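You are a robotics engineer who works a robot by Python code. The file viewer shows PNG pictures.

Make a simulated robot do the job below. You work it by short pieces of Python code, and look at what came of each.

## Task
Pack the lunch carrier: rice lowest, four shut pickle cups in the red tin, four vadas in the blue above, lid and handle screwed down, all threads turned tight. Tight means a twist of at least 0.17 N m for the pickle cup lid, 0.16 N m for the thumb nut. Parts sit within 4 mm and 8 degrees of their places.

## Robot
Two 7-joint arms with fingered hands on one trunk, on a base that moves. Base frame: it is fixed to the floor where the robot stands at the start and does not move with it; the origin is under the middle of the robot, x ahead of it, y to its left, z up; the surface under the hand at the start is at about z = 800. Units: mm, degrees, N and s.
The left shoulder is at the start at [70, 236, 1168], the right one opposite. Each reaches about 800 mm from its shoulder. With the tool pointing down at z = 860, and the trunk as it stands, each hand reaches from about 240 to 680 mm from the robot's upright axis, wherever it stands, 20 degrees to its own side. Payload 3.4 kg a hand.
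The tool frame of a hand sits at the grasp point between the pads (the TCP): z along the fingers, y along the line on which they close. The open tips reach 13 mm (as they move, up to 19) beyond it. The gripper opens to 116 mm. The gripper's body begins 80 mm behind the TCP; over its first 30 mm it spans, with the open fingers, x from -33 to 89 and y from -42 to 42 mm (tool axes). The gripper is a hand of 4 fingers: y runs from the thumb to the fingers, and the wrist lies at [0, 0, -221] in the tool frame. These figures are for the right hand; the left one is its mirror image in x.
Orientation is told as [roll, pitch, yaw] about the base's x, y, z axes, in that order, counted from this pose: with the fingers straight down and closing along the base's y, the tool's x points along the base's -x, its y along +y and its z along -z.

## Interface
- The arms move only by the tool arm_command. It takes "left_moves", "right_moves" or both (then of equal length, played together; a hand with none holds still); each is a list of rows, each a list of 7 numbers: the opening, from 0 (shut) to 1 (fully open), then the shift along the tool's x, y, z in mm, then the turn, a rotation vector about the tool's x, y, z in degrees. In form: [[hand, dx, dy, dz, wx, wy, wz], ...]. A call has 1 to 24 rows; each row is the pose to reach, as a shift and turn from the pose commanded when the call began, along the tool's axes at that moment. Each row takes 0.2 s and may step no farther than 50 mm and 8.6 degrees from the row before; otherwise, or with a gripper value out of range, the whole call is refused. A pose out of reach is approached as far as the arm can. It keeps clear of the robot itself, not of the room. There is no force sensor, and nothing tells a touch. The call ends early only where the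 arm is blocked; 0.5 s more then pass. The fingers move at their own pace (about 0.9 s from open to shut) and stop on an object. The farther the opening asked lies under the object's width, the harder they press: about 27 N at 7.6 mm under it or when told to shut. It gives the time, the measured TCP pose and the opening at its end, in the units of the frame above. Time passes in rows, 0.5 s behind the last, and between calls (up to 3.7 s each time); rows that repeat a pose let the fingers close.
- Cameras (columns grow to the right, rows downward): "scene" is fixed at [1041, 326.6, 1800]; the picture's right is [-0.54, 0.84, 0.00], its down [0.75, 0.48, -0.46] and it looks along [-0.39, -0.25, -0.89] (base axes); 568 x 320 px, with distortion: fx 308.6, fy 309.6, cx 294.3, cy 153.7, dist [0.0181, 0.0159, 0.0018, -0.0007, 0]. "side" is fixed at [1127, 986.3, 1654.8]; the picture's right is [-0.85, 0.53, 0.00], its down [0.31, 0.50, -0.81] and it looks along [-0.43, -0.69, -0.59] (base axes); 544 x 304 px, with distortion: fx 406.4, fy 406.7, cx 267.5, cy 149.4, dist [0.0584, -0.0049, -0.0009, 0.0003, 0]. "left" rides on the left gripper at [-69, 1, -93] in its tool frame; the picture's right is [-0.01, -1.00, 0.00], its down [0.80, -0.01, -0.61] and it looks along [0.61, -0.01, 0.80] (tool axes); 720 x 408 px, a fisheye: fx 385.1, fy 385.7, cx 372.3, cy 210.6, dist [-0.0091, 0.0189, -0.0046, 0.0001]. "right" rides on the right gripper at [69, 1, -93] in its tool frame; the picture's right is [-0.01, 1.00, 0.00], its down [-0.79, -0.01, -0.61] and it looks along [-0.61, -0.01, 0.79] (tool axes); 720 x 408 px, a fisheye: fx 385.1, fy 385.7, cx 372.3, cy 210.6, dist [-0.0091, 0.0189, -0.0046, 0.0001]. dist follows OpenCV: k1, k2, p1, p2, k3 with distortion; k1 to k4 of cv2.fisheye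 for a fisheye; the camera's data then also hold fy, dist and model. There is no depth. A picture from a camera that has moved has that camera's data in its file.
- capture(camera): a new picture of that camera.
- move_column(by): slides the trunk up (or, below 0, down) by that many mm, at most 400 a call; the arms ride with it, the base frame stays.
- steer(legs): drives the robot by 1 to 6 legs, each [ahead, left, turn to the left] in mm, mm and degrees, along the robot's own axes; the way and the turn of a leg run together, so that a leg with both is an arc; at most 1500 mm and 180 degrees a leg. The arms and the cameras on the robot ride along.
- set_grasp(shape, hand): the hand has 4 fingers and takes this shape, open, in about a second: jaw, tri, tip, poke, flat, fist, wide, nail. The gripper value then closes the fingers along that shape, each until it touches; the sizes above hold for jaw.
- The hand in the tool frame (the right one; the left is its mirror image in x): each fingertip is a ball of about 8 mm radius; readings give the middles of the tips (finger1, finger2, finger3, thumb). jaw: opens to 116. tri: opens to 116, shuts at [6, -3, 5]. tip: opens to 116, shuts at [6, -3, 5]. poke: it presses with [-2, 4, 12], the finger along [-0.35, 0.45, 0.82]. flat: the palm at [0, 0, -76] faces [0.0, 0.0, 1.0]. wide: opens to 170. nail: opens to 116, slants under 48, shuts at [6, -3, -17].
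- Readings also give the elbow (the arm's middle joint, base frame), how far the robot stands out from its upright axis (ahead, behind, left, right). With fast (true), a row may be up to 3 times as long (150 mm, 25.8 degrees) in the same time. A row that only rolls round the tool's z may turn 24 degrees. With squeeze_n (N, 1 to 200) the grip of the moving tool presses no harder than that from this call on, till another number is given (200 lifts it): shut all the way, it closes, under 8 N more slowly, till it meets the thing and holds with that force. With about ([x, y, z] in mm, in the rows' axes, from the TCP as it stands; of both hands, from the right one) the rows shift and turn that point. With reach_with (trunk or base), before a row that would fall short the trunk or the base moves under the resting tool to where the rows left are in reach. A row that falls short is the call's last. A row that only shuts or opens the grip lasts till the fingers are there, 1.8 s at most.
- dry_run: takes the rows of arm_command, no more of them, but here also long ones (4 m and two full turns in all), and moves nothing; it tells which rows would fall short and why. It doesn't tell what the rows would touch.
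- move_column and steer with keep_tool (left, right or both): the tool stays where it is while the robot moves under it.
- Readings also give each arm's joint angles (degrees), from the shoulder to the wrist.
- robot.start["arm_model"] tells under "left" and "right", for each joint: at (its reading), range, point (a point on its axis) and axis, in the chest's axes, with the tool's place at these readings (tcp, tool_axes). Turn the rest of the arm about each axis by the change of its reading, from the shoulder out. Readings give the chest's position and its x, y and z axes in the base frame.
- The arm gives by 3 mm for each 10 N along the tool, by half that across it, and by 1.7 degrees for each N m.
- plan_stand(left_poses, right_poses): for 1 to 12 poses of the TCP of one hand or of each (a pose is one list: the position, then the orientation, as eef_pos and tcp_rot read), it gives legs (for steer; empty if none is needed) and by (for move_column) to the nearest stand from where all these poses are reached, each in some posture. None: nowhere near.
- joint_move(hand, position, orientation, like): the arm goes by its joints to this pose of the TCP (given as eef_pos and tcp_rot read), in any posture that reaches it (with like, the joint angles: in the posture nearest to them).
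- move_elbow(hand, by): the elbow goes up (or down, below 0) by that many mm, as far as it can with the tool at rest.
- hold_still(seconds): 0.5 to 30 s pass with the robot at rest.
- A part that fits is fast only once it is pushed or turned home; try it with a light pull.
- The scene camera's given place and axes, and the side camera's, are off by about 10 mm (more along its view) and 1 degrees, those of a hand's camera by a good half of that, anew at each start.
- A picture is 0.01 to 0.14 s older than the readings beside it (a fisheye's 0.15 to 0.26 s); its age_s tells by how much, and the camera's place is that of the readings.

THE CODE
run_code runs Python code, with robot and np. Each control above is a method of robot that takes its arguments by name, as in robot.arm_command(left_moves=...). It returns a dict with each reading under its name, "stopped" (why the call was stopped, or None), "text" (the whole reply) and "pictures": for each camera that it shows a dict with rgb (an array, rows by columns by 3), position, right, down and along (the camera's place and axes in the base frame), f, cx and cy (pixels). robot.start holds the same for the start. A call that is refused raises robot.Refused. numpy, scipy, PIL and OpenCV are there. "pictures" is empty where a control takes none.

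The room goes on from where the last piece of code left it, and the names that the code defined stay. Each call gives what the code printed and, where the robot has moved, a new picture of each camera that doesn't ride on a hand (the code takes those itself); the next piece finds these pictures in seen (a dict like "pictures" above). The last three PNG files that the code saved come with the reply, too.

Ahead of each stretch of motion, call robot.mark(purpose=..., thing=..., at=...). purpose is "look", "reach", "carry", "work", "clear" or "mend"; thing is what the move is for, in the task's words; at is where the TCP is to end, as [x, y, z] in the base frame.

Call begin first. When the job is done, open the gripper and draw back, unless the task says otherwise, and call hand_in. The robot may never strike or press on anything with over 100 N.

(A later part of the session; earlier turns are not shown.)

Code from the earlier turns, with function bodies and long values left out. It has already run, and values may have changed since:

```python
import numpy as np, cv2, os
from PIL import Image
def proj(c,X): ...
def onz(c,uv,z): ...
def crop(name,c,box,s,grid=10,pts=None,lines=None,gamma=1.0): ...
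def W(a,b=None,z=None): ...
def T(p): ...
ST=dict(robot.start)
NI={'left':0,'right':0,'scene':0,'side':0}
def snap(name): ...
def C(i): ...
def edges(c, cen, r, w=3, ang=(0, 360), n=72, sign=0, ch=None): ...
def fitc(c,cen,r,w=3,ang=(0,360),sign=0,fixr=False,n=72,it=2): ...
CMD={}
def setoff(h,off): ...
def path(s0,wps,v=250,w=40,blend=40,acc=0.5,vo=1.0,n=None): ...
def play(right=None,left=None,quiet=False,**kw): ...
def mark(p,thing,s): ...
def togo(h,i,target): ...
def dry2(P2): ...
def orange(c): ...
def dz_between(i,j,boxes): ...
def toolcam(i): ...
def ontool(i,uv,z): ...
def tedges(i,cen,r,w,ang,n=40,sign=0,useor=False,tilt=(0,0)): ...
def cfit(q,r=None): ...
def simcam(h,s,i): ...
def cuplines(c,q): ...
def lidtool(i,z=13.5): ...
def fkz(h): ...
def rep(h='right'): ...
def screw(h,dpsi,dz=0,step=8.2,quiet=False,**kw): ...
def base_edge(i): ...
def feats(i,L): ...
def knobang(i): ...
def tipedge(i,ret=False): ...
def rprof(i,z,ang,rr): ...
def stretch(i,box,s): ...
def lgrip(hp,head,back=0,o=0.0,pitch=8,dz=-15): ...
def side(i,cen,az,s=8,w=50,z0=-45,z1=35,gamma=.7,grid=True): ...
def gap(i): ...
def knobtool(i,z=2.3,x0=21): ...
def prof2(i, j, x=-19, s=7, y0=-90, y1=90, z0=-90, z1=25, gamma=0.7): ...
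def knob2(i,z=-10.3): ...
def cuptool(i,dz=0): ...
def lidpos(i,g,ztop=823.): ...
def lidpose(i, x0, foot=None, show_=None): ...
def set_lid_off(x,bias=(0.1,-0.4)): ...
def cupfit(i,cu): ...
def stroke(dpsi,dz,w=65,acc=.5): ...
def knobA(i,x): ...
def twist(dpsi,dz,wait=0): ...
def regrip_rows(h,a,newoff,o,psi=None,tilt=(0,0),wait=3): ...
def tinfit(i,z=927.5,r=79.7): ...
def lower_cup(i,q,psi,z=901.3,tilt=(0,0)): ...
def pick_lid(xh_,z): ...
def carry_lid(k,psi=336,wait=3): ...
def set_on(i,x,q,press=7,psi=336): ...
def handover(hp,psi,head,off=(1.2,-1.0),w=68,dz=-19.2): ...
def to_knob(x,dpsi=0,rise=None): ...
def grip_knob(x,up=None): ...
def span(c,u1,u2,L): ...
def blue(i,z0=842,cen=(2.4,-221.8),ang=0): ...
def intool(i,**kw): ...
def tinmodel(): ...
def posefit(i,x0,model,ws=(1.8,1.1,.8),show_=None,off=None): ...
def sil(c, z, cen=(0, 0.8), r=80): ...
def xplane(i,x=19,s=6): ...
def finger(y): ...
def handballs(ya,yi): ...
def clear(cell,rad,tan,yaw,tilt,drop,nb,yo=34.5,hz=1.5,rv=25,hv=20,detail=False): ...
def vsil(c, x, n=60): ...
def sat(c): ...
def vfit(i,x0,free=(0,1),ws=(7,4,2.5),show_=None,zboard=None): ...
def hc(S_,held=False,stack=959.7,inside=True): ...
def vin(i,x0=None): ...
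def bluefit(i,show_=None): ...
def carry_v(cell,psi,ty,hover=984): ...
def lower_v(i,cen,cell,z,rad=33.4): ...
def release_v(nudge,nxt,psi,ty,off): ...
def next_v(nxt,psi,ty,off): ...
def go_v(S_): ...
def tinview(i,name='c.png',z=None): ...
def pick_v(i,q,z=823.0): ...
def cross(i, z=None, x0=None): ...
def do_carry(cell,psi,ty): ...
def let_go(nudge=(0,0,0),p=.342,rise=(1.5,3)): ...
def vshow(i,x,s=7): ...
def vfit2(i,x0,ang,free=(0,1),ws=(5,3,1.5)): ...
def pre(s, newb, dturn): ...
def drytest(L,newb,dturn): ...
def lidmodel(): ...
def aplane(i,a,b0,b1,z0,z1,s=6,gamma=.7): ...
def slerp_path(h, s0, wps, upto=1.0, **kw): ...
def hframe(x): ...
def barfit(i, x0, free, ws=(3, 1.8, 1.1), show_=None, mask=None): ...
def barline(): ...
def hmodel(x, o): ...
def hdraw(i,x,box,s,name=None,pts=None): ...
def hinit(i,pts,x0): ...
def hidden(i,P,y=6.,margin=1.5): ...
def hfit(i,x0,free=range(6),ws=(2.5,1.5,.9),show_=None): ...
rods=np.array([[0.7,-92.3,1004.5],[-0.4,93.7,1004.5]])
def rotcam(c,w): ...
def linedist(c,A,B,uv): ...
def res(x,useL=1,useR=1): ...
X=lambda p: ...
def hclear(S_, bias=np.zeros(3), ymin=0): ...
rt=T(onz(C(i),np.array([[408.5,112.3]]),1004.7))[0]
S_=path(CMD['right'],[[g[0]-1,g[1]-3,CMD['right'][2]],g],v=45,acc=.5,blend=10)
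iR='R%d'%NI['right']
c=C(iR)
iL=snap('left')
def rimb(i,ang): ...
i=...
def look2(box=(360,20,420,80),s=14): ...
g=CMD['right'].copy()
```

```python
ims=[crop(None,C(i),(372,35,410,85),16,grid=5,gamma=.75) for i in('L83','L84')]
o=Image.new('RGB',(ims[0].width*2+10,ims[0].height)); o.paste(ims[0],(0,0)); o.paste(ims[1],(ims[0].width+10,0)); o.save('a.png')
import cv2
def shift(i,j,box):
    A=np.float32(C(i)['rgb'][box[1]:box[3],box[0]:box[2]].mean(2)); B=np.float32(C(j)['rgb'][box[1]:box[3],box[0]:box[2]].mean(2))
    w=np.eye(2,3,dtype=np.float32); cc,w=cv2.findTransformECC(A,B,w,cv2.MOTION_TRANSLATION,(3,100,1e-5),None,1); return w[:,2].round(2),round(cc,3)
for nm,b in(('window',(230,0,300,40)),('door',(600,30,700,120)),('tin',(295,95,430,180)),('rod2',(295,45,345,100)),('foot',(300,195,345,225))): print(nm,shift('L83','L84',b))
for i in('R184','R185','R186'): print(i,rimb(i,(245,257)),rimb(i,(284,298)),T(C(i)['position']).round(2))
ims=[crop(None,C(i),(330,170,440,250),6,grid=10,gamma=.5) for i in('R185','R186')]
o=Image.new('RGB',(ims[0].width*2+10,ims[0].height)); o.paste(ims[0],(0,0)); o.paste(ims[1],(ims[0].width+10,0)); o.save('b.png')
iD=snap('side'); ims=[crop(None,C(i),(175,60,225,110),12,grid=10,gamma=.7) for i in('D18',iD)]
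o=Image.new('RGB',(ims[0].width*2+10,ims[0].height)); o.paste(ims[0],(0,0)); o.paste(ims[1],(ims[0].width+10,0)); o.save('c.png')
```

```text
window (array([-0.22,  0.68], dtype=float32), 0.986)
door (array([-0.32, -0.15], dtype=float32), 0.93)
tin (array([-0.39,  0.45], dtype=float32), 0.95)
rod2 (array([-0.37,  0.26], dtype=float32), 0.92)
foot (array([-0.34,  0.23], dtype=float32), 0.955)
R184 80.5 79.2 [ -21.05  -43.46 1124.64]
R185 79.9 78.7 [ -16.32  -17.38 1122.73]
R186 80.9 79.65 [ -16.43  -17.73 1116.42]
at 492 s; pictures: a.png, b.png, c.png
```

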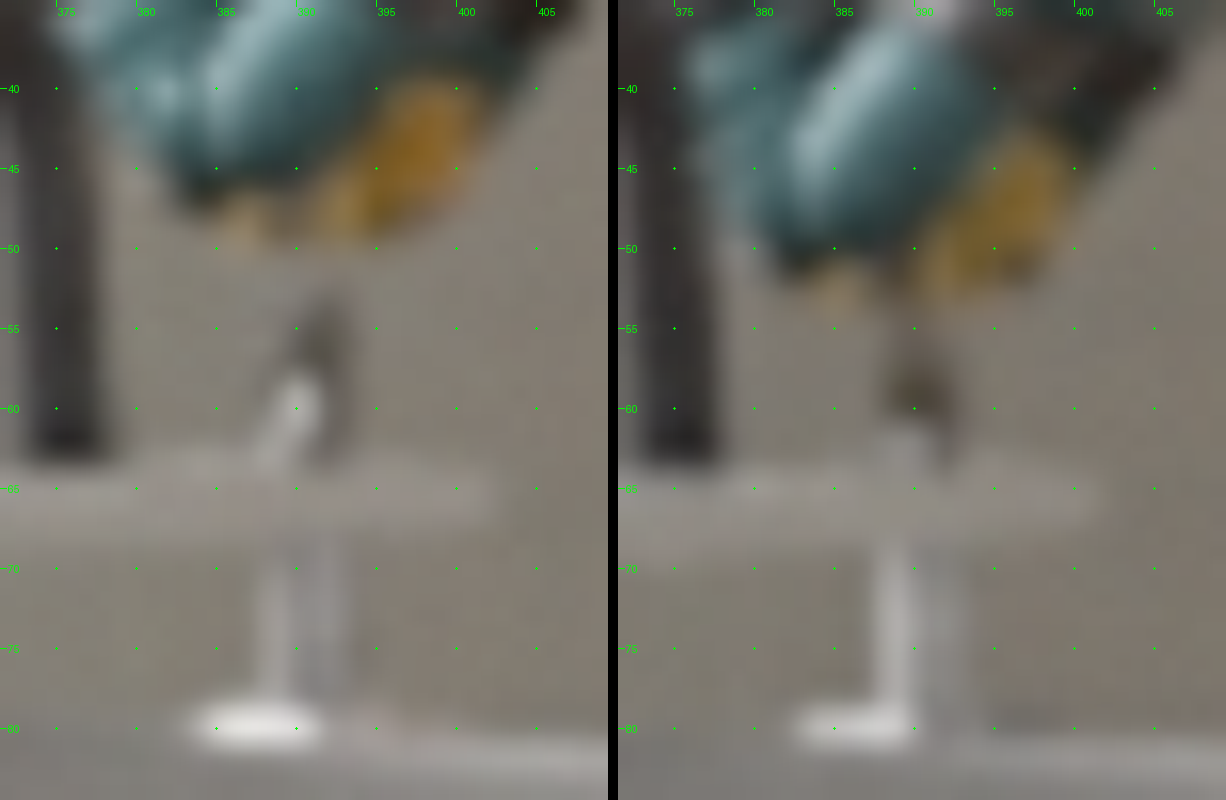

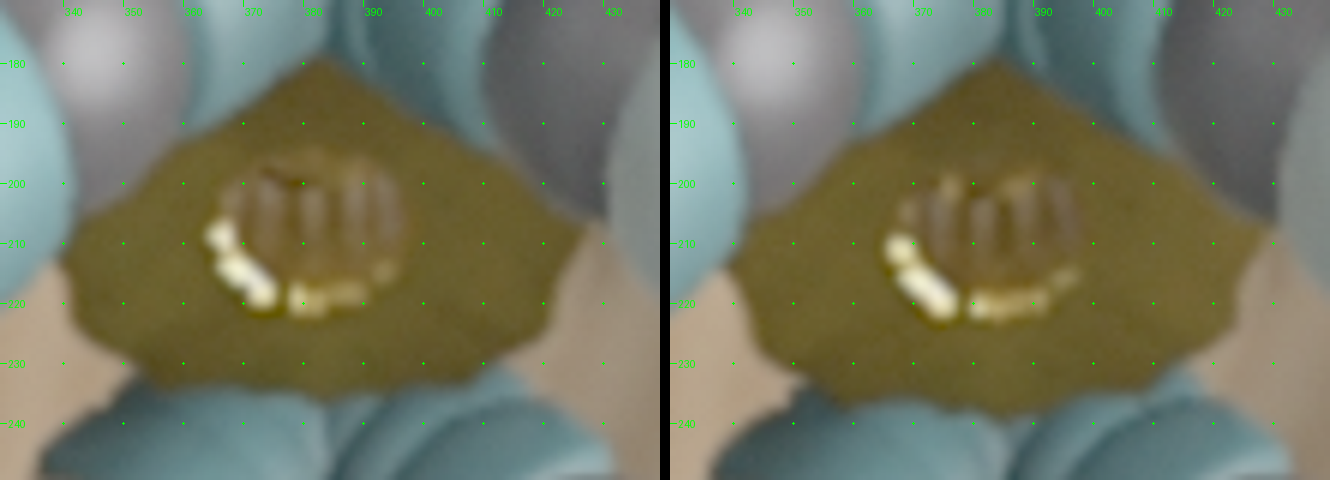

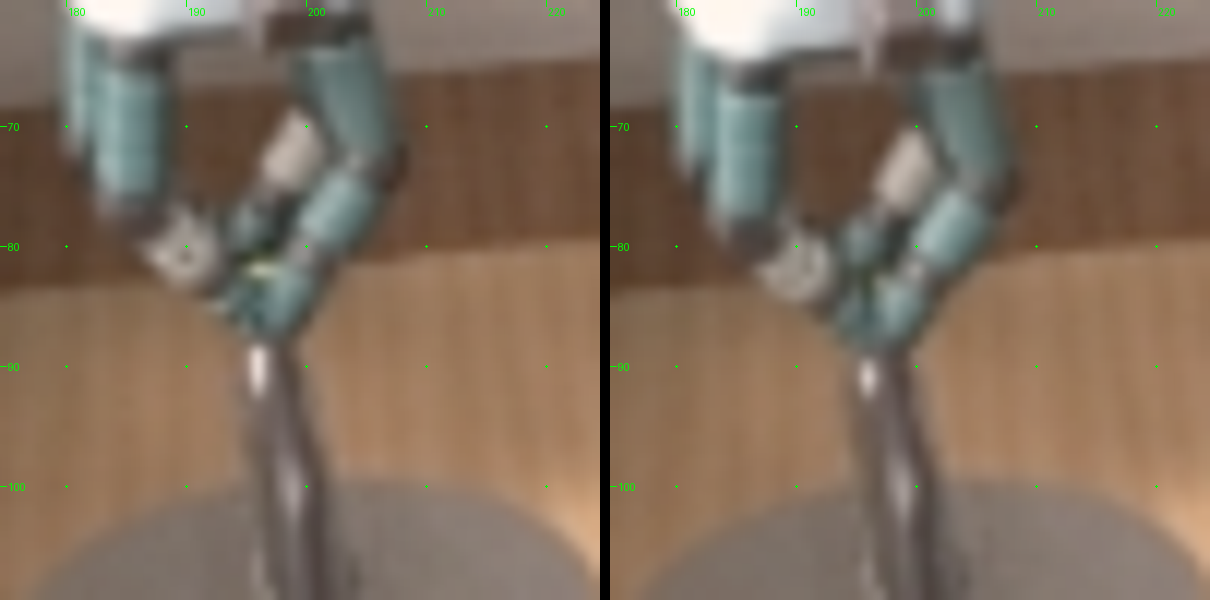

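```python
g=CMD['right'].copy(); g1=g.copy(); g1[:3]+=[-1.2,-.8,.7]; g1[3]-=10; g2=g1.copy(); g2[3]=190
S_=path(g,[g1,g2],w=45,v=5,acc=.5); print(len(S_)); hclear(S_,ymin=4)
mark('work','thumb nut',[.7,-92.3,1012]); play(right=S_,fast=True); rep(); look2()
```

```text
13
{'bar': (11.1, [-1.0, -92.0, 1009.0, 217.0]), 'plate': (10.1, [0.0, -91.0, 1008.0, 279.0])}
right R187 t 494.6 meas [   0.06  -93.1  1009.78  190.16   -0.11   -0.15] err [ 0.85 -0.98  1.03  0.16 -0.11 -0.15] w 0.0 
  q [-38.5, 126.3, 24.3, 79.5, -58.5, 77.3, -65.3] elbow [-266. -245. 1288.] chest z 1171.4 
  tips [[19.1, 3.2, 4.1], [-18.9, 3.4, 3.3], [-18.9, -2.9, 4.0], [20.4, -3.1, 2.8]]
  cmd [  -0.79  -92.12 1008.74  190.      0.      0.      0.  ] read [  -1.38  -92.33 1009.7   190.1    -0.1     0.  ] fk [  -3.9  -94.7 1011.3] [250.0, -110.0]
R187 L85
at 495 s; pictures: scene, side, a.png, b.png
```

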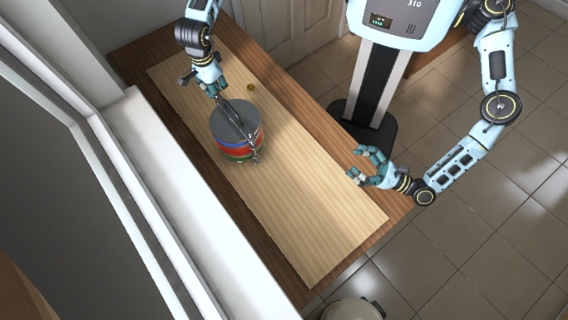

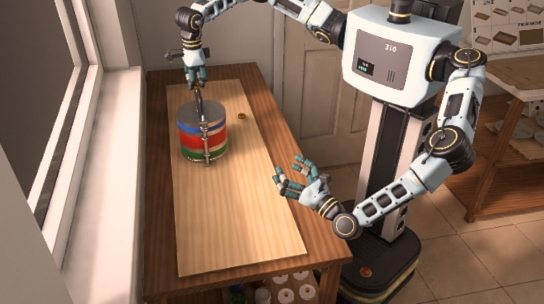

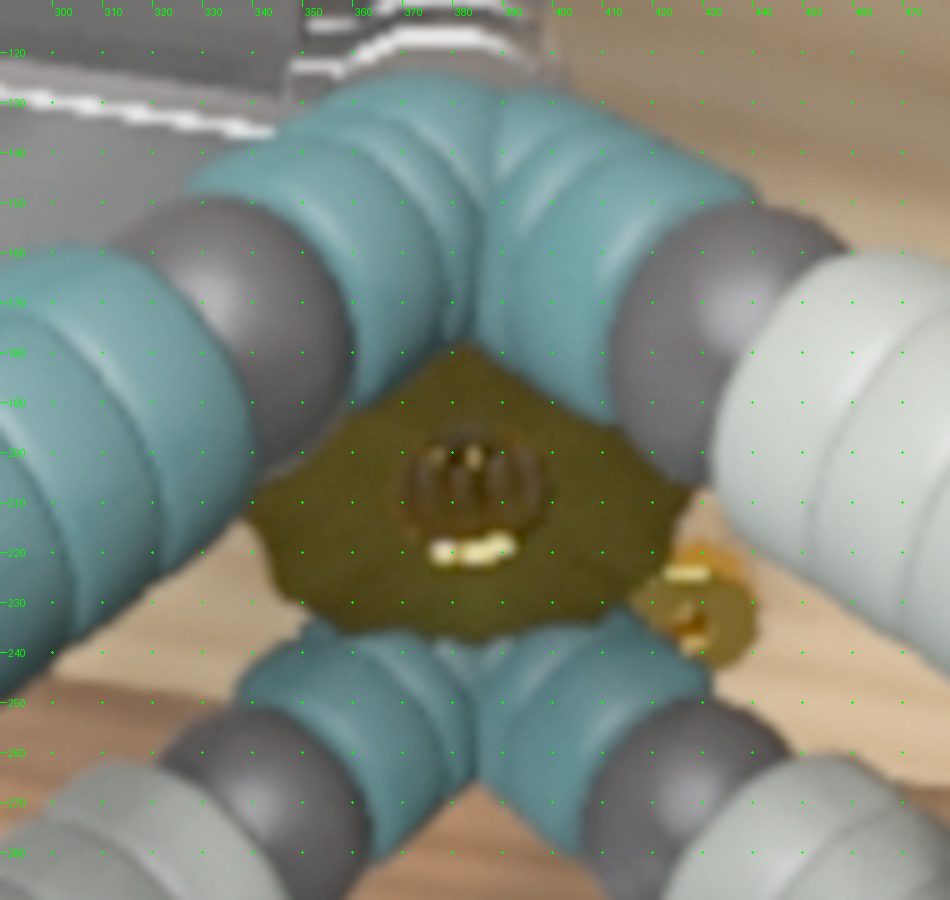

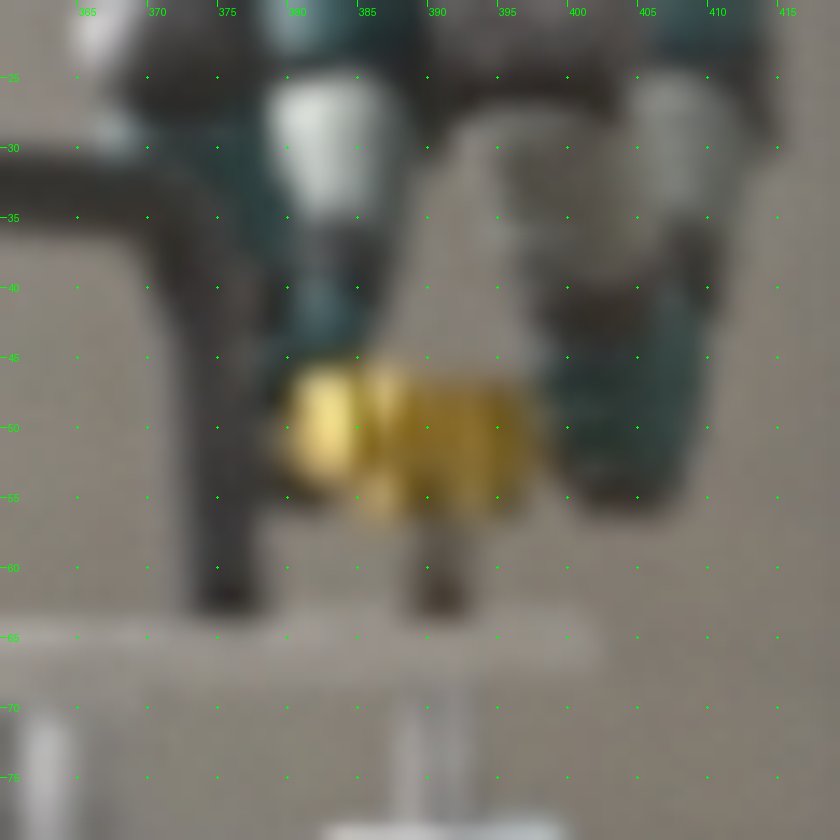

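```python
g=CMD['right'].copy(); g[2]-=7.5; play(right=path(CMD['right'],[g],v=14,acc=.4)); rep(); look2()
```

```text
right R188 t 495.8 meas [   0.74  -92.29 1004.16  190.18   -0.1     0.03] err [ 1.54 -0.17  2.92  0.18 -0.1   0.03] w 0.0 
  q [-39.2, 126.4, 24.3, 79.7, -58.6, 76.5, -65.1] elbow [-262. -244. 1284.] chest z 1171.5 
  tips [[19.1, 3.2, 4.1], [-18.9, 3.4, 3.3], [-18.9, -2.9, 4.0], [20.4, -3.1, 2.8]]
  cmd [  -0.79  -92.12 1001.24  190.      0.      0.      0.  ] read [  -2.75  -91.1  1002.8   190.1    -0.1     0.  ] fk [  -3.9  -93.5 1006. ] [250.0, -110.0]
R188 L86
at 496 s; pictures: scene, side, a.png, b.png
```

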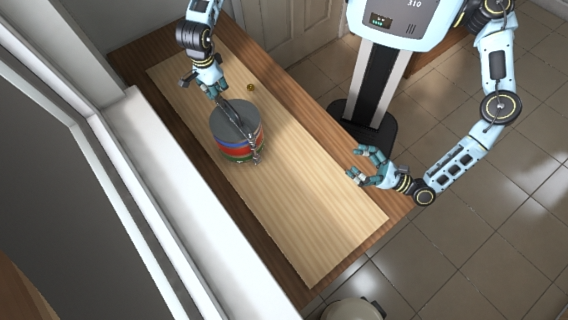

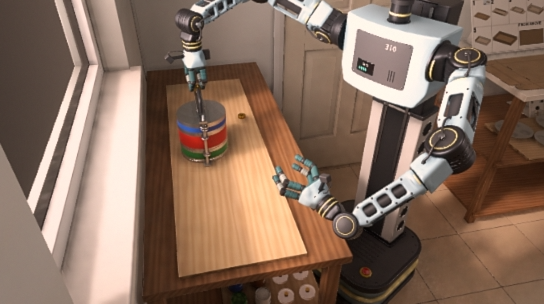

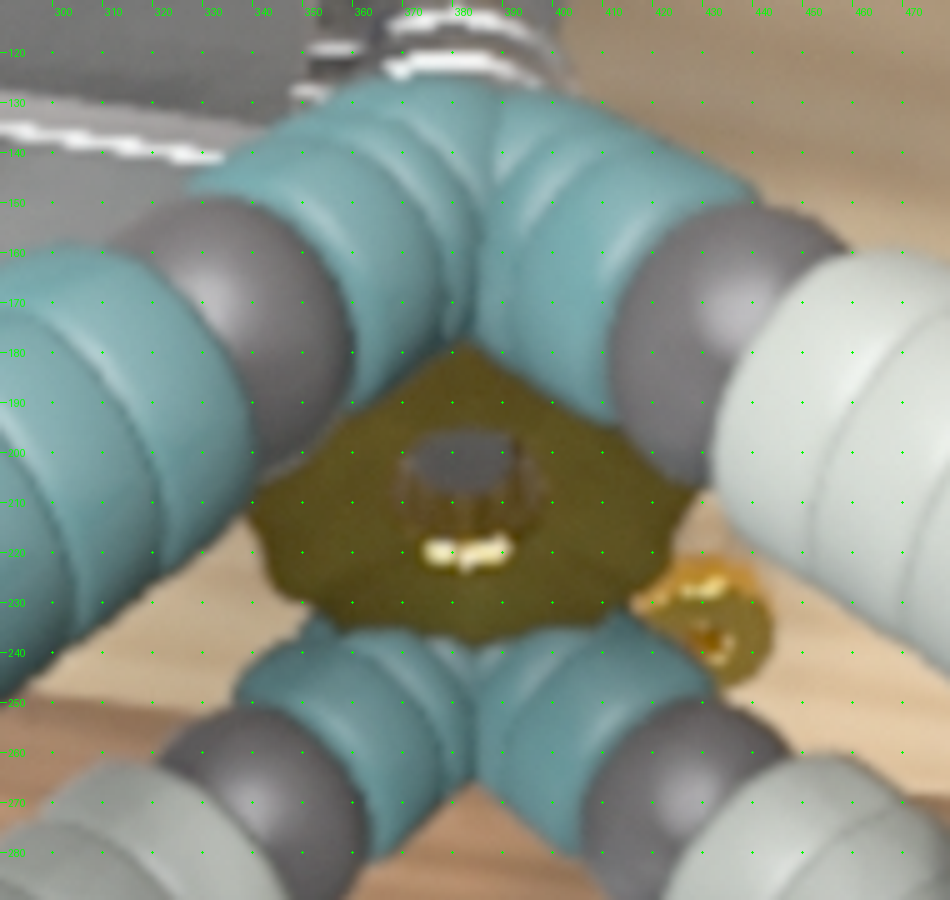

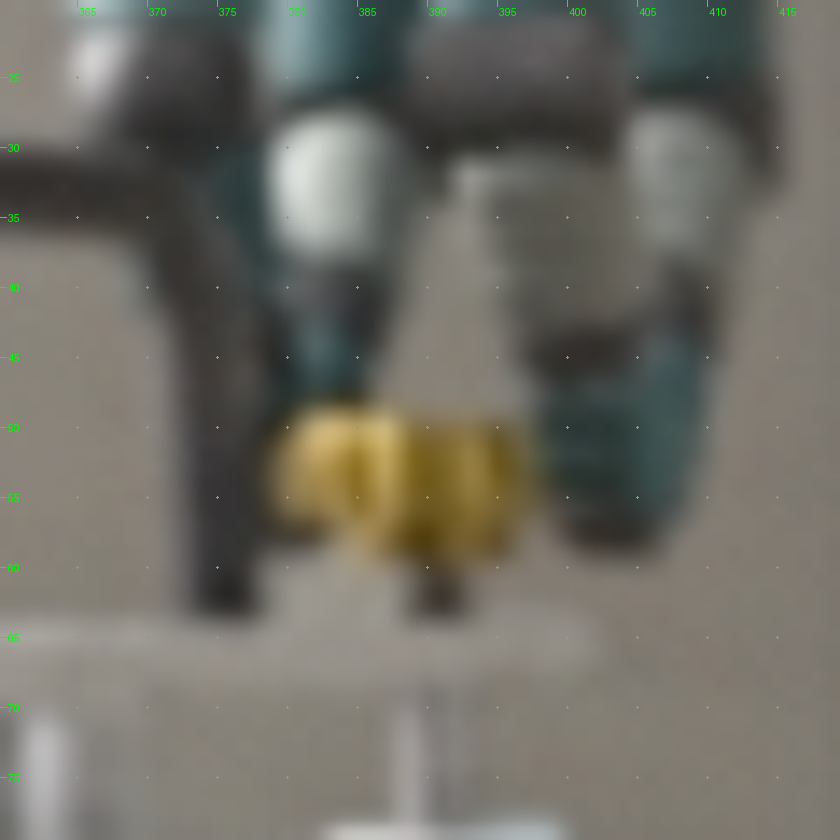

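```python
g=CMD['right'].copy(); g2=g.copy(); g2[3]=-30; g2[2]-=2.8
S_=path(g,[g2],w=62,acc=.5); print(len(S_)); hclear(S_,bias=np.array([1,0,2]),ymin=4); hclear(S_,bias=np.array([1,0,2]),ymin=8)
if dry2(dict(right=S_)):
    mark('work','thumb nut',[.7,-92.3,1005]); play(right=S_,fast=True); rep(); look2()
```

```text
21
{'bar': (5.0, [-1.0, -92.0, 998.0, -30.0]), 'plate': (2.4, [-1.0, -92.0, 998.0, -30.0])}
{'bar': (5.0, [-1.0, -92.0, 998.0, -30.0]), 'plate': (2.4, [-1.0, -92.0, 998.0, -30.0])}
dry every row is in reach
right R189 t 500.5 meas [   0.99  -93.44 1003.79  -29.67   -0.18   -0.33] err [ 1.78 -1.32  5.35  0.33 -0.18 -0.33] w 0.0 
  q [-35.2, 136.0, 9.9, 79.4, -44.8, 68.8, 148.6] elbow [-270. -218. 1319.] chest z 1170.0 
  tips [[19.4, 2.6, 3.6], [-18.9, 3.4, 3.3], [-18.2, -1.7, 2.9], [20.4, -3.1, 2.8]]
  cmd [ -0.79 -92.12 998.44 -30.     0.     0.     0.  ] read [  -0.4   -90.92 1003.1   -29.8    -0.2    -0.3 ] fk [  -3.1  -93.4 1003.1] [30.0, -330.0]
R189 L87
at 500 s; pictures: scene, side, a.png, b.png
```

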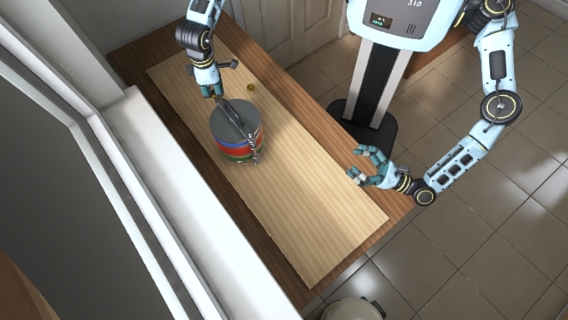

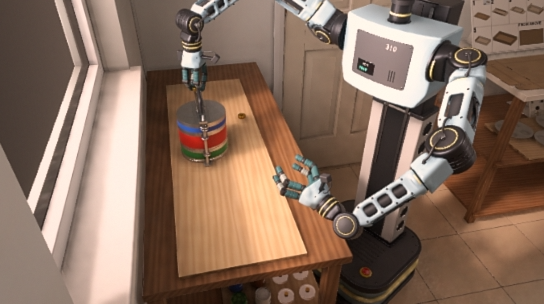

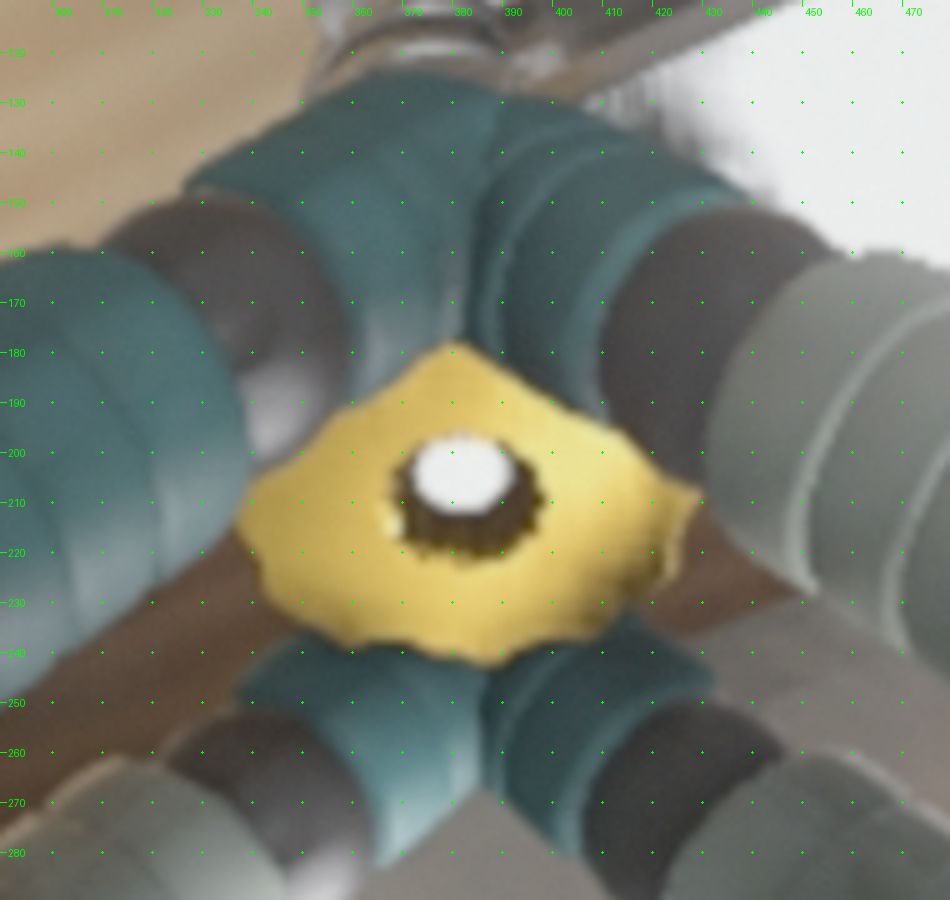

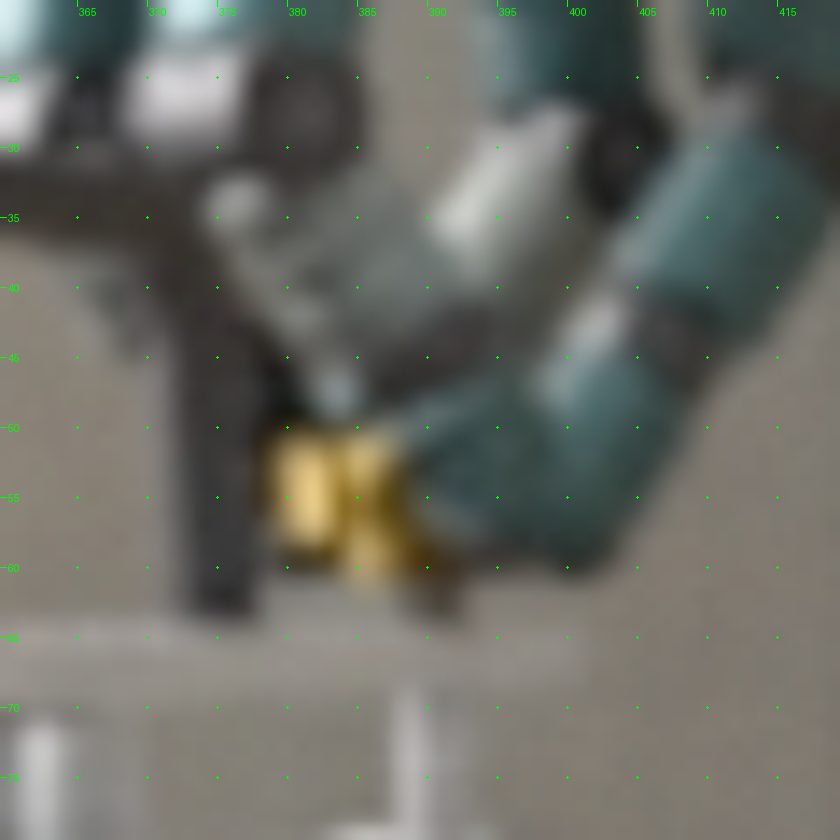

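```python
for nm,b in(('window',(230,0,300,40)),('door',(600,30,700,120)),('tin',(295,95,430,180)),('rod2',(295,45,345,100)),('foot',(300,195,345,225))): print(nm,shift('L83','L87',b))
for z in(1000,1004,1008,1012):
    for p in(0,.12,.14):
        print(z,p,end=' '); hclear([[.5,-92.3,z,ps,0,0,p] for ps in range(-30,290,5)])
```

```text
window (array([-0.18,  0.86], dtype=float32), 0.987)
door (array([-0.39,  0.06], dtype=float32), 0.914)
tin (array([-0.39,  0.58], dtype=float32), 0.974)
rod2 (array([-0.3 ,  0.46], dtype=float32), 0.903)
foot (array([-0.33,  0.28], dtype=float32), 0.94)
1000 0 {'bar': (4.8, [0.0, -92.0, 1000.0, -30.0]), 'plate': (2.0, [0.0, -92.0, 1000.0, 285.0])}
1000 0.12 {'bar': (0.6, [0.0, -92.0, 1000.0, -30.0]), 'plate': (2.0, [0.0, -92.0, 1000.0, 247.0])}
1000 0.14 {'bar': (-0.3, [0.0, -92.0, 1000.0, 30.0]), 'plate': (2.0, [0.0, -92.0, 1000.0, 243.0])}
1004 0 {'bar': (7.2, [0.0, -92.0, 1004.0, 32.0]), 'plate': (6.0, [0.0, -92.0, 1004.0, 285.0])}
1004 0.12 {'bar': (2.4, [0.0, -92.0, 1004.0, 30.0]), 'plate': (6.0, [0.0, -92.0, 1004.0, 247.0])}
1004 0.14 {'bar': (1.5, [0.0, -92.0, 1004.0, -28.0]), 'plate': (6.0, [0.0, -92.0, 1004.0, 243.0])}
1008 0 {'bar': (9.5, [0.0, -92.0, 1008.0, 35.0]), 'plate': (10.0, [0.0, -92.0, 1008.0, 285.0])}
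1008 0.12 {'bar': (4.4, [0.0, -92.0, 1008.0, 33.0]), 'plate': (10.0, [0.0, -92.0, 1008.0, 247.0])}
1008 0.14 {'bar': (3.3, [0.0, -92.0, 1008.0, -30.0]), 'plate': (10.0, [0.0, -92.0, 1008.0, 243.0])}
1012 0 {'bar': (11.9, [0.0, -92.0, 1012.0, 37.0]), 'plate': (14.0, [0.0, -92.0, 1012.0, 285.0])}
1012 0.12 {'bar': (6.3, [0.0, -92.0, 1012.0, 32.0]), 'plate': (14.0, [0.0, -92.0, 1012.0, 247.0])}
1012 0.14 {'bar': (5.3, [0.0, -92.0, 1012.0, 33.0]), 'plate': (14.0, [0.0, -92.0, 1012.0, 243.0])}
at 500 s; pictures: none, as the robot has not moved
```

```python
setoff('right',[0,-.3,4.7])
def regrip(xy,zg,psi0,zup,p=.12,w=85):
    s=CMD['right'].copy()
    o1=s.copy(); o1[6]=p*.6; o1[2]+=1.5; o2=o1.copy(); o2[6]=p; o2[2]+=1.5
    A=np.array([o1,o2,o2])
    B=path(o2,[[xy[0],xy[1],zup,o2[3]+22],[xy[0],xy[1],zup,psi0-50],[xy[0],xy[1],zg,psi0]],w=w,v=60,acc=.5,blend=3)
    return np.vstack([A,B])
XY=(-.6,-92.2)
S_=regrip(XY,999.8,293,1009.5); print(S_.round(1)[:,[0,1,2,3,6]].tolist()); hclear(S_[1:],bias=np.array([1,0,2.]))
if dry2(dict(right=S_)):
    mark('work','thumb nut',[.7,-92.3,1005]); play(right=S_,fast=True); rep(); look2()
```

```text
[[-0.5, -91.6, 999.9, -30.0, 0.1], [-0.5, -91.6, 1001.4, -30.0, 0.1], [-0.5, -91.6, 1001.4, -30.0, 0.1], [-0.5, -91.6, 1002.6, -26.8, 0.1], [-0.5, -91.9, 1006.2, -17.0, 0.1], [-0.6, -92.1, 1008.0, -1.4, 0.1], [-0.6, -92.1, 1008.6, 15.2, 0.1], [-0.6, -92.2, 1009.0, 31.8, 0.1], [-0.6, -92.2, 1009.2, 48.4, 0.1], [-0.6, -92.2, 1009.3, 65.0, 0.1], [-0.6, -92.2, 1009.4, 81.7, 0.1], [-0.6, -92.2, 1009.5, 98.3, 0.1], [-0.6, -92.2, 1009.5, 114.9, 0.1], [-0.6, -92.2, 1009.5, 131.5, 0.1], [-0.6, -92.2, 1009.4, 148.1, 0.1], [-0.6, -92.2, 1009.4, 164.7, 0.1], [-0.6, -92.2, 1009.2, 181.3, 0.1], [-0.6, -92.2, 1009.0, 198.0, 0.1], [-0.6, -92.2, 1008.8,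 214.6, 0.1], [-0.6, -92.2, 1008.3, 231.2, 0.1], [-0.6, -92.2, 1007.6, 247.8, 0.1], [-0.6, -92.2, 1005.3, 264.4, 0.1], [-0.6, -92.2, 1002.3, 280.0, 0.1], [-0.6, -92.2, 1000.4, 289.8, 0.1], [-0.6, -92.2, 999.8, 293.0, 0.1]]
{'bar': (1.9, [-0.0, -92.0, 1001.0, -30.0]), 'plate': (3.9, [-1.0, -92.0, 1000.0, 293.0])}
dry every row is in reach
right R190 t 506.7 meas [  -0.17  -91.87 1001.45  293.12   -0.     -0.13] err [ 0.43  0.33  1.65  0.12 -0.   -0.13] w 20.9 
  q [-50.4, 118.1, 44.4, 79.8, -71.2, 84.0, -164.1] elbow [-258. -262. 1250.] chest z 1171.9 
  tips [[18.7, 19.2, 4.9], [-18.5, 17.4, 4.8], [-18.9, -18.6, 4.0], [19.0, -17.7, 5.3]]
  cmd [ -0.6  -92.2  999.8  293.     0.     0.     0.12] read [  -1.08  -92.09 1000.3   293.1     0.     -0.1 ] fk [  -3.8  -94.1 1001.5] [350.0, -10.0]
R190 L88
at 507 s; pictures: scene, side, a.png, b.png
```

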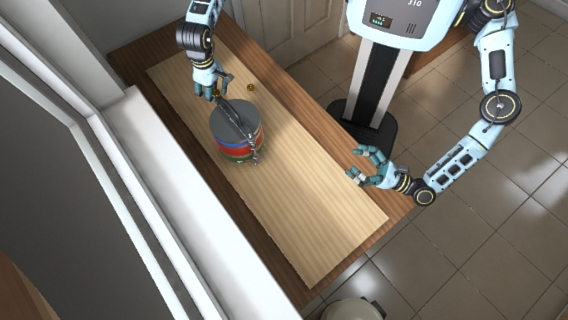

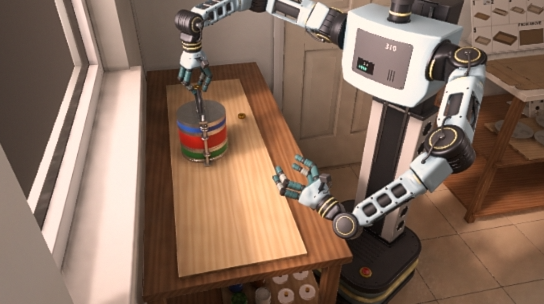

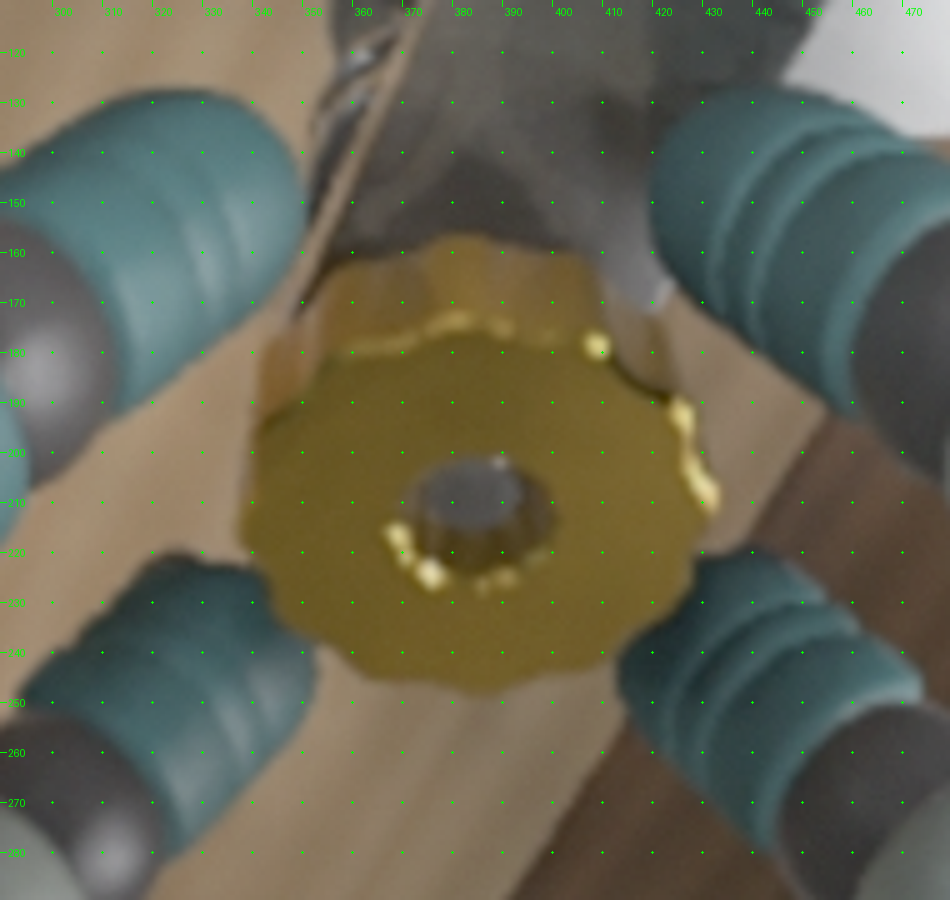

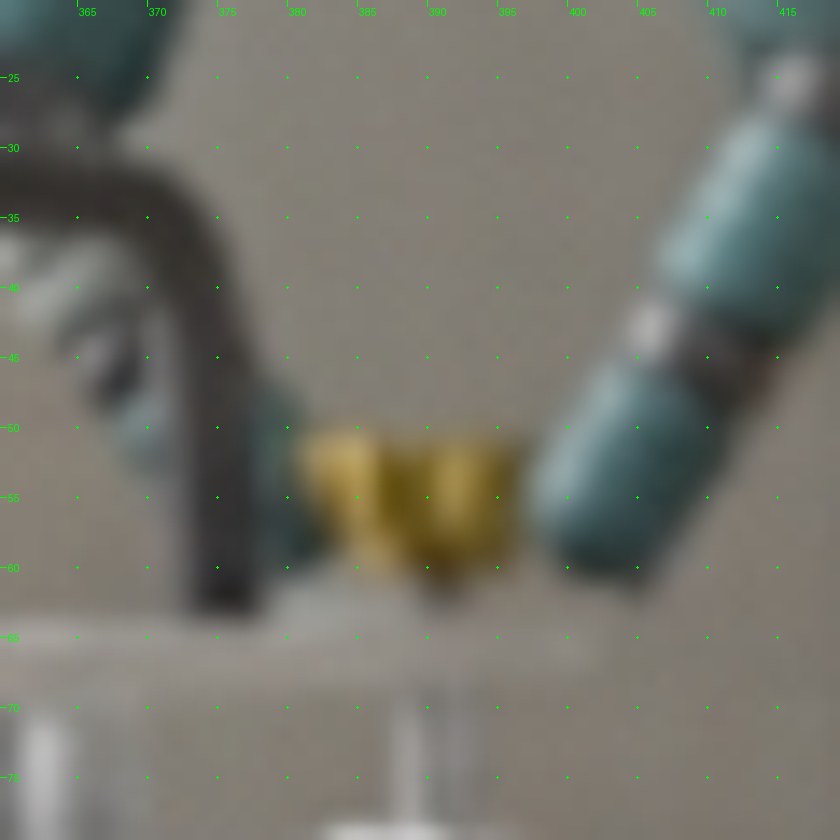

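```python
def screw(dpsi,dz,close=False,w=70,**kw):
    s=CMD['right'].copy(); pre=[]
    if close: s[6]=0; play(right=np.array([s]),quiet=True,**kw); print('closed',ST['right_fingertips'])
    g=s.copy(); g[3]-=dpsi; g[2]+=dz; S_=path(s,[g],w=w,acc=.4)
    if dry2(dict(right=S_)): play(right=S_,fast=w>41); rep()
screw(140,-.8,close=True,squeeze_n=200); look2()
print('carrier',shift('L83','L%d'%NI['left'],(295,95,430,180)),shift('L83','L%d'%NI['left'],(300,195,345,225)))
```

```text
closed [[19.2, 2.8, 3.0], [-18.8, 2.8, 0.6], [-18.8, -5.8, 3.2], [18.8, -4.4, 1.0]]
dry every row is in reach
right R191 t 511.4 meas [ -0.73 -93.27 999.64 153.15  -0.07  -0.37] err [-0.13 -1.07  0.64  0.15 -0.07 -0.37] w 2.6 
  q [-43.3, 122.6, 31.8, 79.6, -63.7, 79.4, -26.4] elbow [-260. -253. 1270.] chest z 1171.4 
  tips [[18.9, 4.1, 2.2], [-19.3, 0.0, 1.3], [-19.4, -4.9, 4.5], [21.0, -1.9, 0.1]]
  cmd [ -0.6 -92.2 999.  153.    0.    0.    0. ] read [ -2.66 -93.08 998.5  153.2   -0.1   -0.4 ] fk [  -5.   -94.6 1001.4] [210.0, -150.0]
R191 L89
carrier (array([-0.52,  0.5 ], dtype=float32), 0.954) (array([-0.63,  0.32], dtype=float32), 0.945)
at 511 s; pictures: scene, side, a.png, b.png
```

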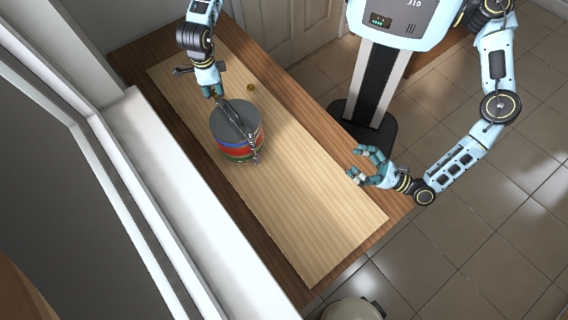

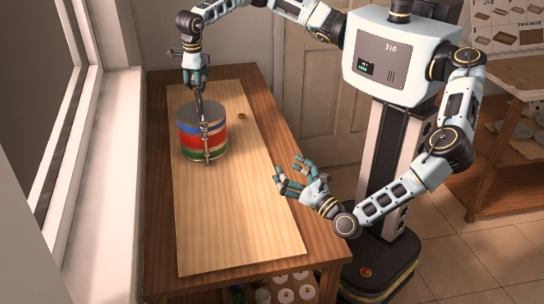

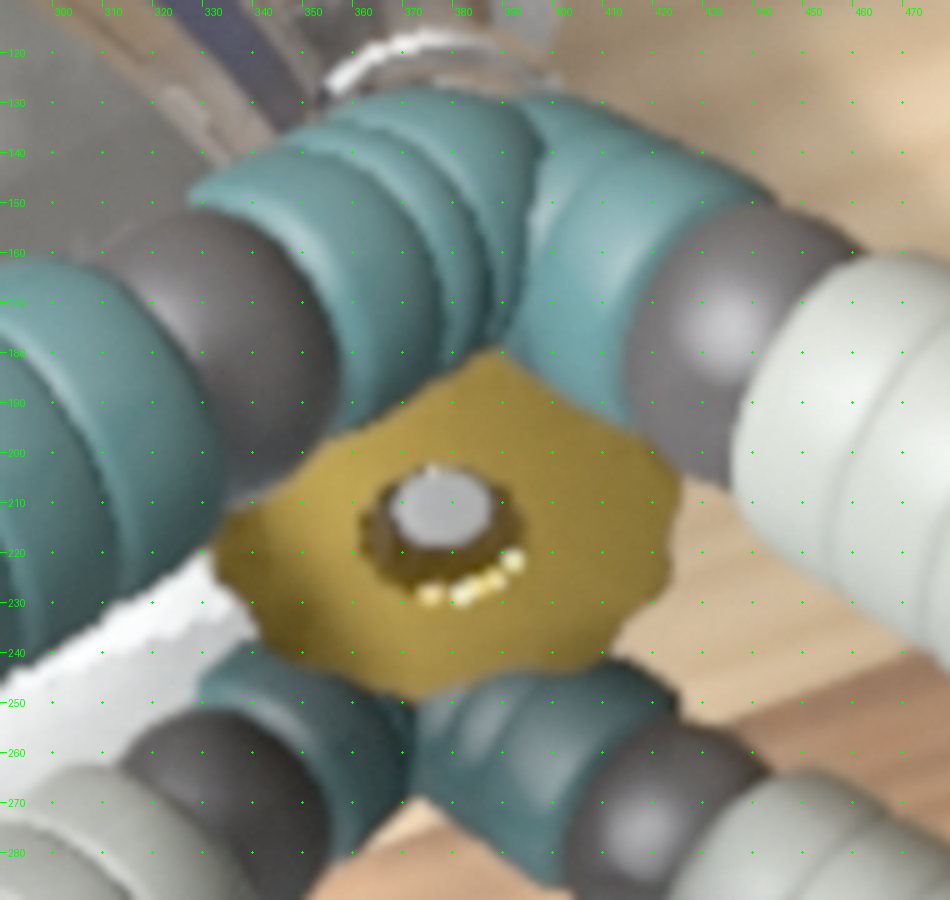

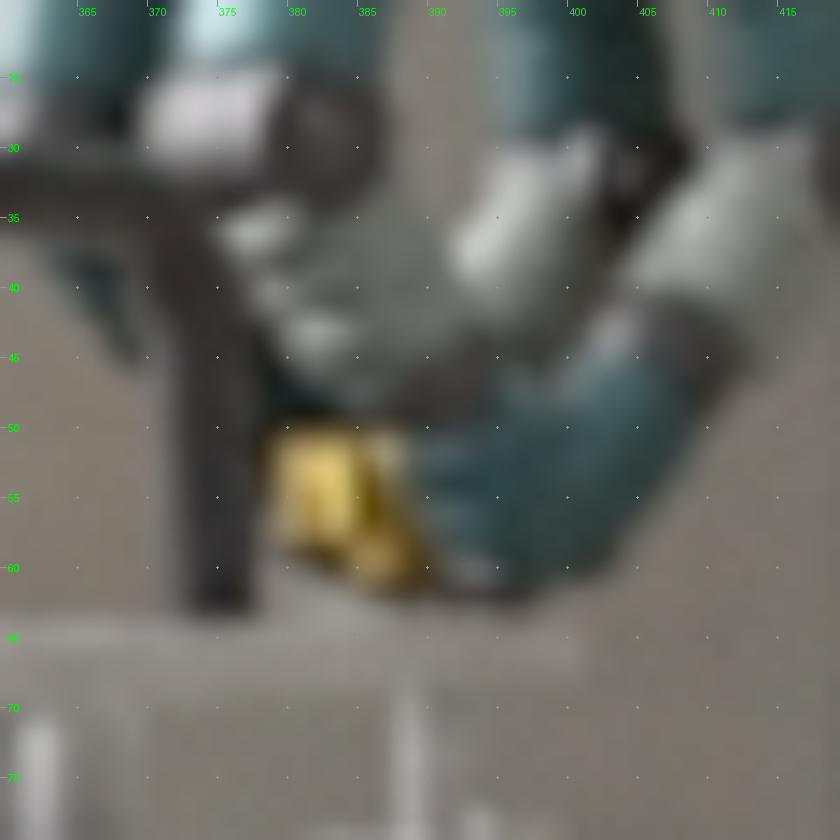

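```python
screw(158,-.3); look2()
print('carrier',shift('L83','L%d'%NI['left'],(295,95,430,180)),shift('L83','L%d'%NI['left'],(300,195,345,225)),shift('L83','L%d'%NI['left'],(600,30,700,120)))
```

```text
dry every row is in reach
right R192 t 514.6 meas [  0.9  -91.81 998.15  -4.46  -0.25  -0.21] err [ 1.5   0.39 -0.55  0.54 -0.25 -0.21] w 2.6 
  q [-36.0, 133.0, 13.4, 80.0, -48.9, 70.1, 125.5] elbow [-266. -226. 1310.] chest z 1170.8 
  tips [[18.9, 4.1, 2.2], [-19.3, 0.0, 1.3], [-19.4, -4.9, 4.5], [21.0, -1.9, 0.1]]
  cmd [ -0.6 -92.2 998.7  -5.    0.    0.    0. ] read [ -0.25 -90.78 998.4   -4.6   -0.3   -0.2 ] fk [ -2.7 -91.7 999.3] [50.0, -300.0]
R192 L90
carrier (array([ 0.62, -0.12], dtype=float32), 0.984) (array([ 0.95, -0.23], dtype=float32), 0.966) (array([-0.01,  0.21], dtype=float32), 0.969)
at 515 s; pictures: scene, side, a.png, b.png
```

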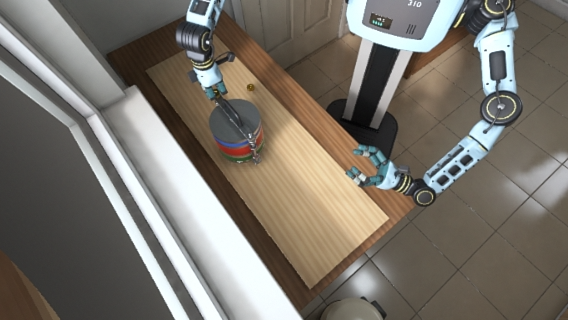

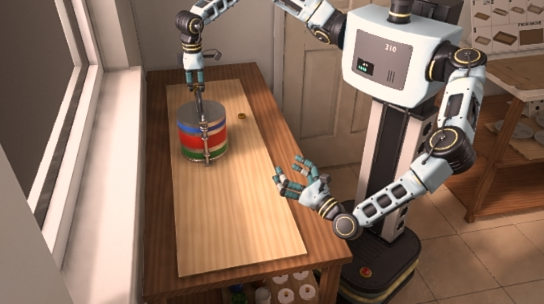

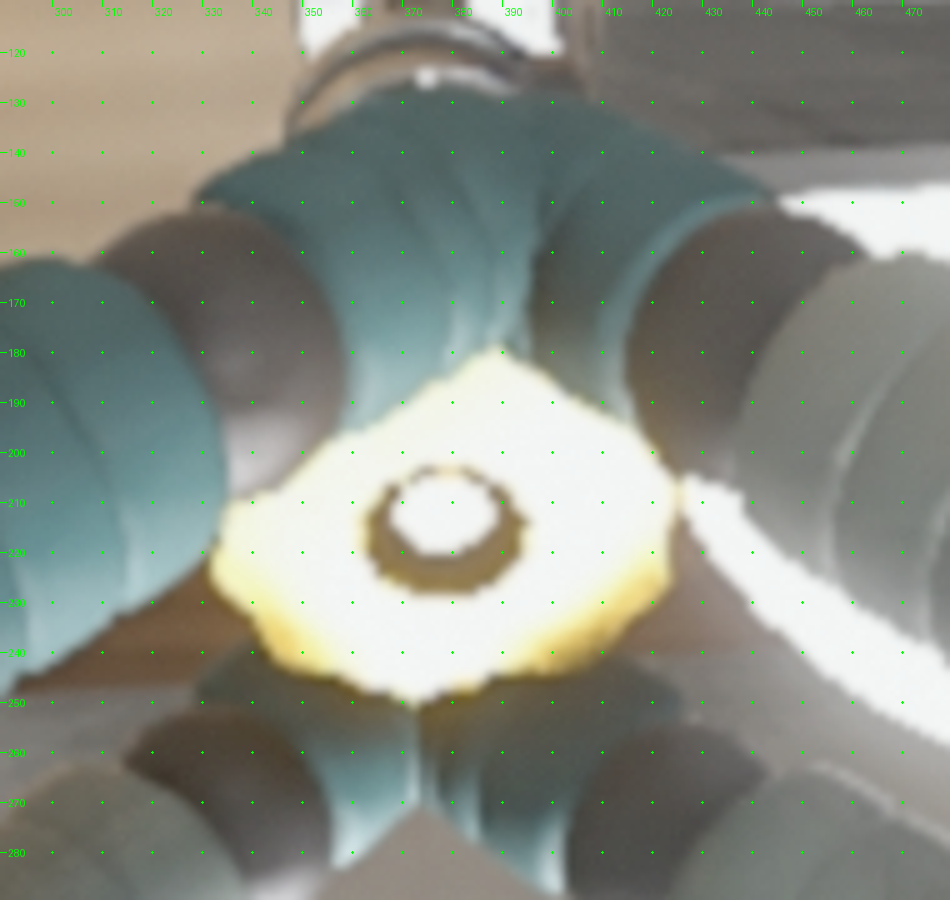

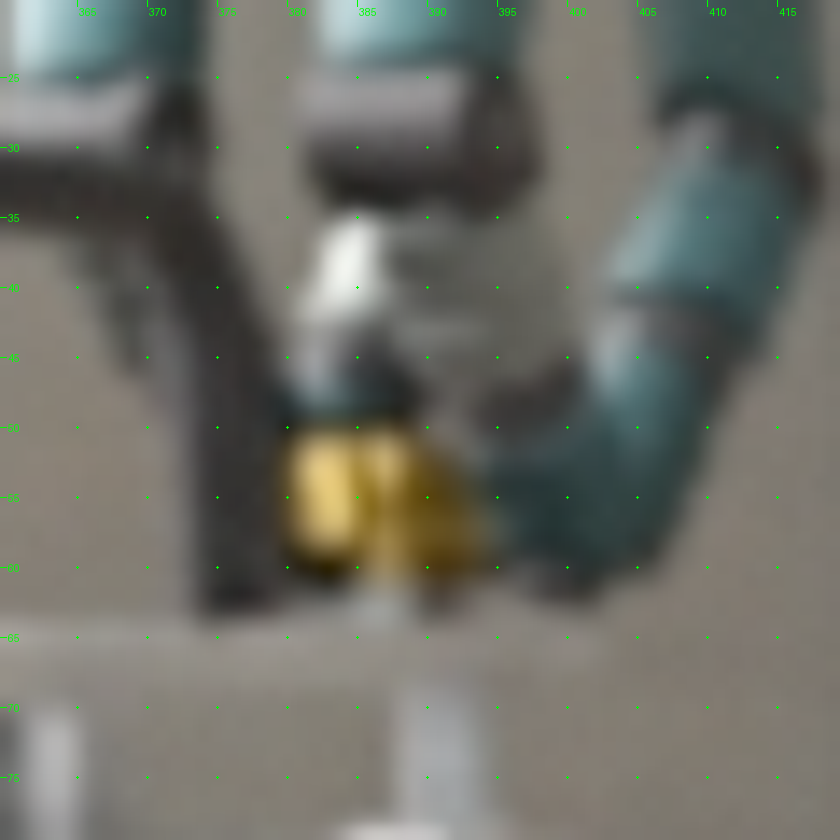

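```python
def regrip(xy,zg,psi0,zup,p=.12,w=95,pre=1.5):
    s=CMD['right'].copy()
    o1=s.copy(); o1[6]=p*.7; o1[2]+=pre/2; o2=o1.copy(); o2[6]=p; o2[2]+=pre/2
    o3=o2.copy(); o3[2]+=3
    B=path(o3,[[xy[0],xy[1],zup,o2[3]+14],[xy[0],xy[1],zup,psi0-50],[xy[0],xy[1],zg,psi0]],w=w,v=60,acc=.5,blend=1.5)
    return np.vstack([[o1,o2,o3],B])
setoff('right',[0,0,4.7])
S_=regrip((-.5,-92.0),999.3,293,1009.5); print(len(S_)); hclear(S_[1:],bias=np.array([1,0,0.])); hclear(S_[1:],bias=np.array([1,0,2.]))
if dry2(dict(right=S_)):
    play(right=S_,fast=True); rep(); look2()
    for nm,b in(('window',(230,0,300,40)),('door',(600,30,700,120)),('tin',(295,95,430,180)),('rod2',(295,45,345,100)),('foot',(300,195,345,225))): print(nm,shift('L83','L%d'%NI['left'],b))
```

```text
22
{'bar': (5.3, [-1.0, -92.0, 1009.0, 32.0]), 'plate': (1.4, [-0.0, -92.0, 999.0, 293.0])}
{'bar': (6.2, [-1.0, -92.0, 1009.0, 32.0]), 'plate': (3.3, [-0.0, -92.0, 999.0, 293.0])}
dry every row is in reach
right R193 t 520.1 meas [ -0.64 -92.87 999.49 293.07   0.05  -0.08] err [-0.14 -0.87  0.19  0.07  0.05 -0.08] w 19.0 
  q [-50.8, 117.8, 45.1, 79.9, -71.5, 84.2, -164.0] elbow [-256. -264. 1246.] chest z 1172.4 
  tips [[19.6, 17.9, 6.0], [-19.4, 18.9, 5.3], [-19.8, -18.2, 4.5], [19.8, -17.9, 5.4]]
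  cmd [ -0.5  -92.   999.3  293.     0.     0.     0.12] read [ -1.82 -91.77 999.9  293.1    0.     0.  ] fk [  -4.   -93.2 1001.9] [350.0, -10.0]
R193 L91
window (array([-0.11,  0.01], dtype=float32), 0.994)
door (array([-0.14,  0.01], dtype=float32), 0.975)
tin (array([0.03, 0.03], dtype=float32), 0.996)
rod2 (array([-0.01,  0.05], dtype=float32), 0.978)
foot (array([ 0.05, -0.02], dtype=float32), 0.996)
at 520 s; pictures: scene, side, a.png, b.png
```

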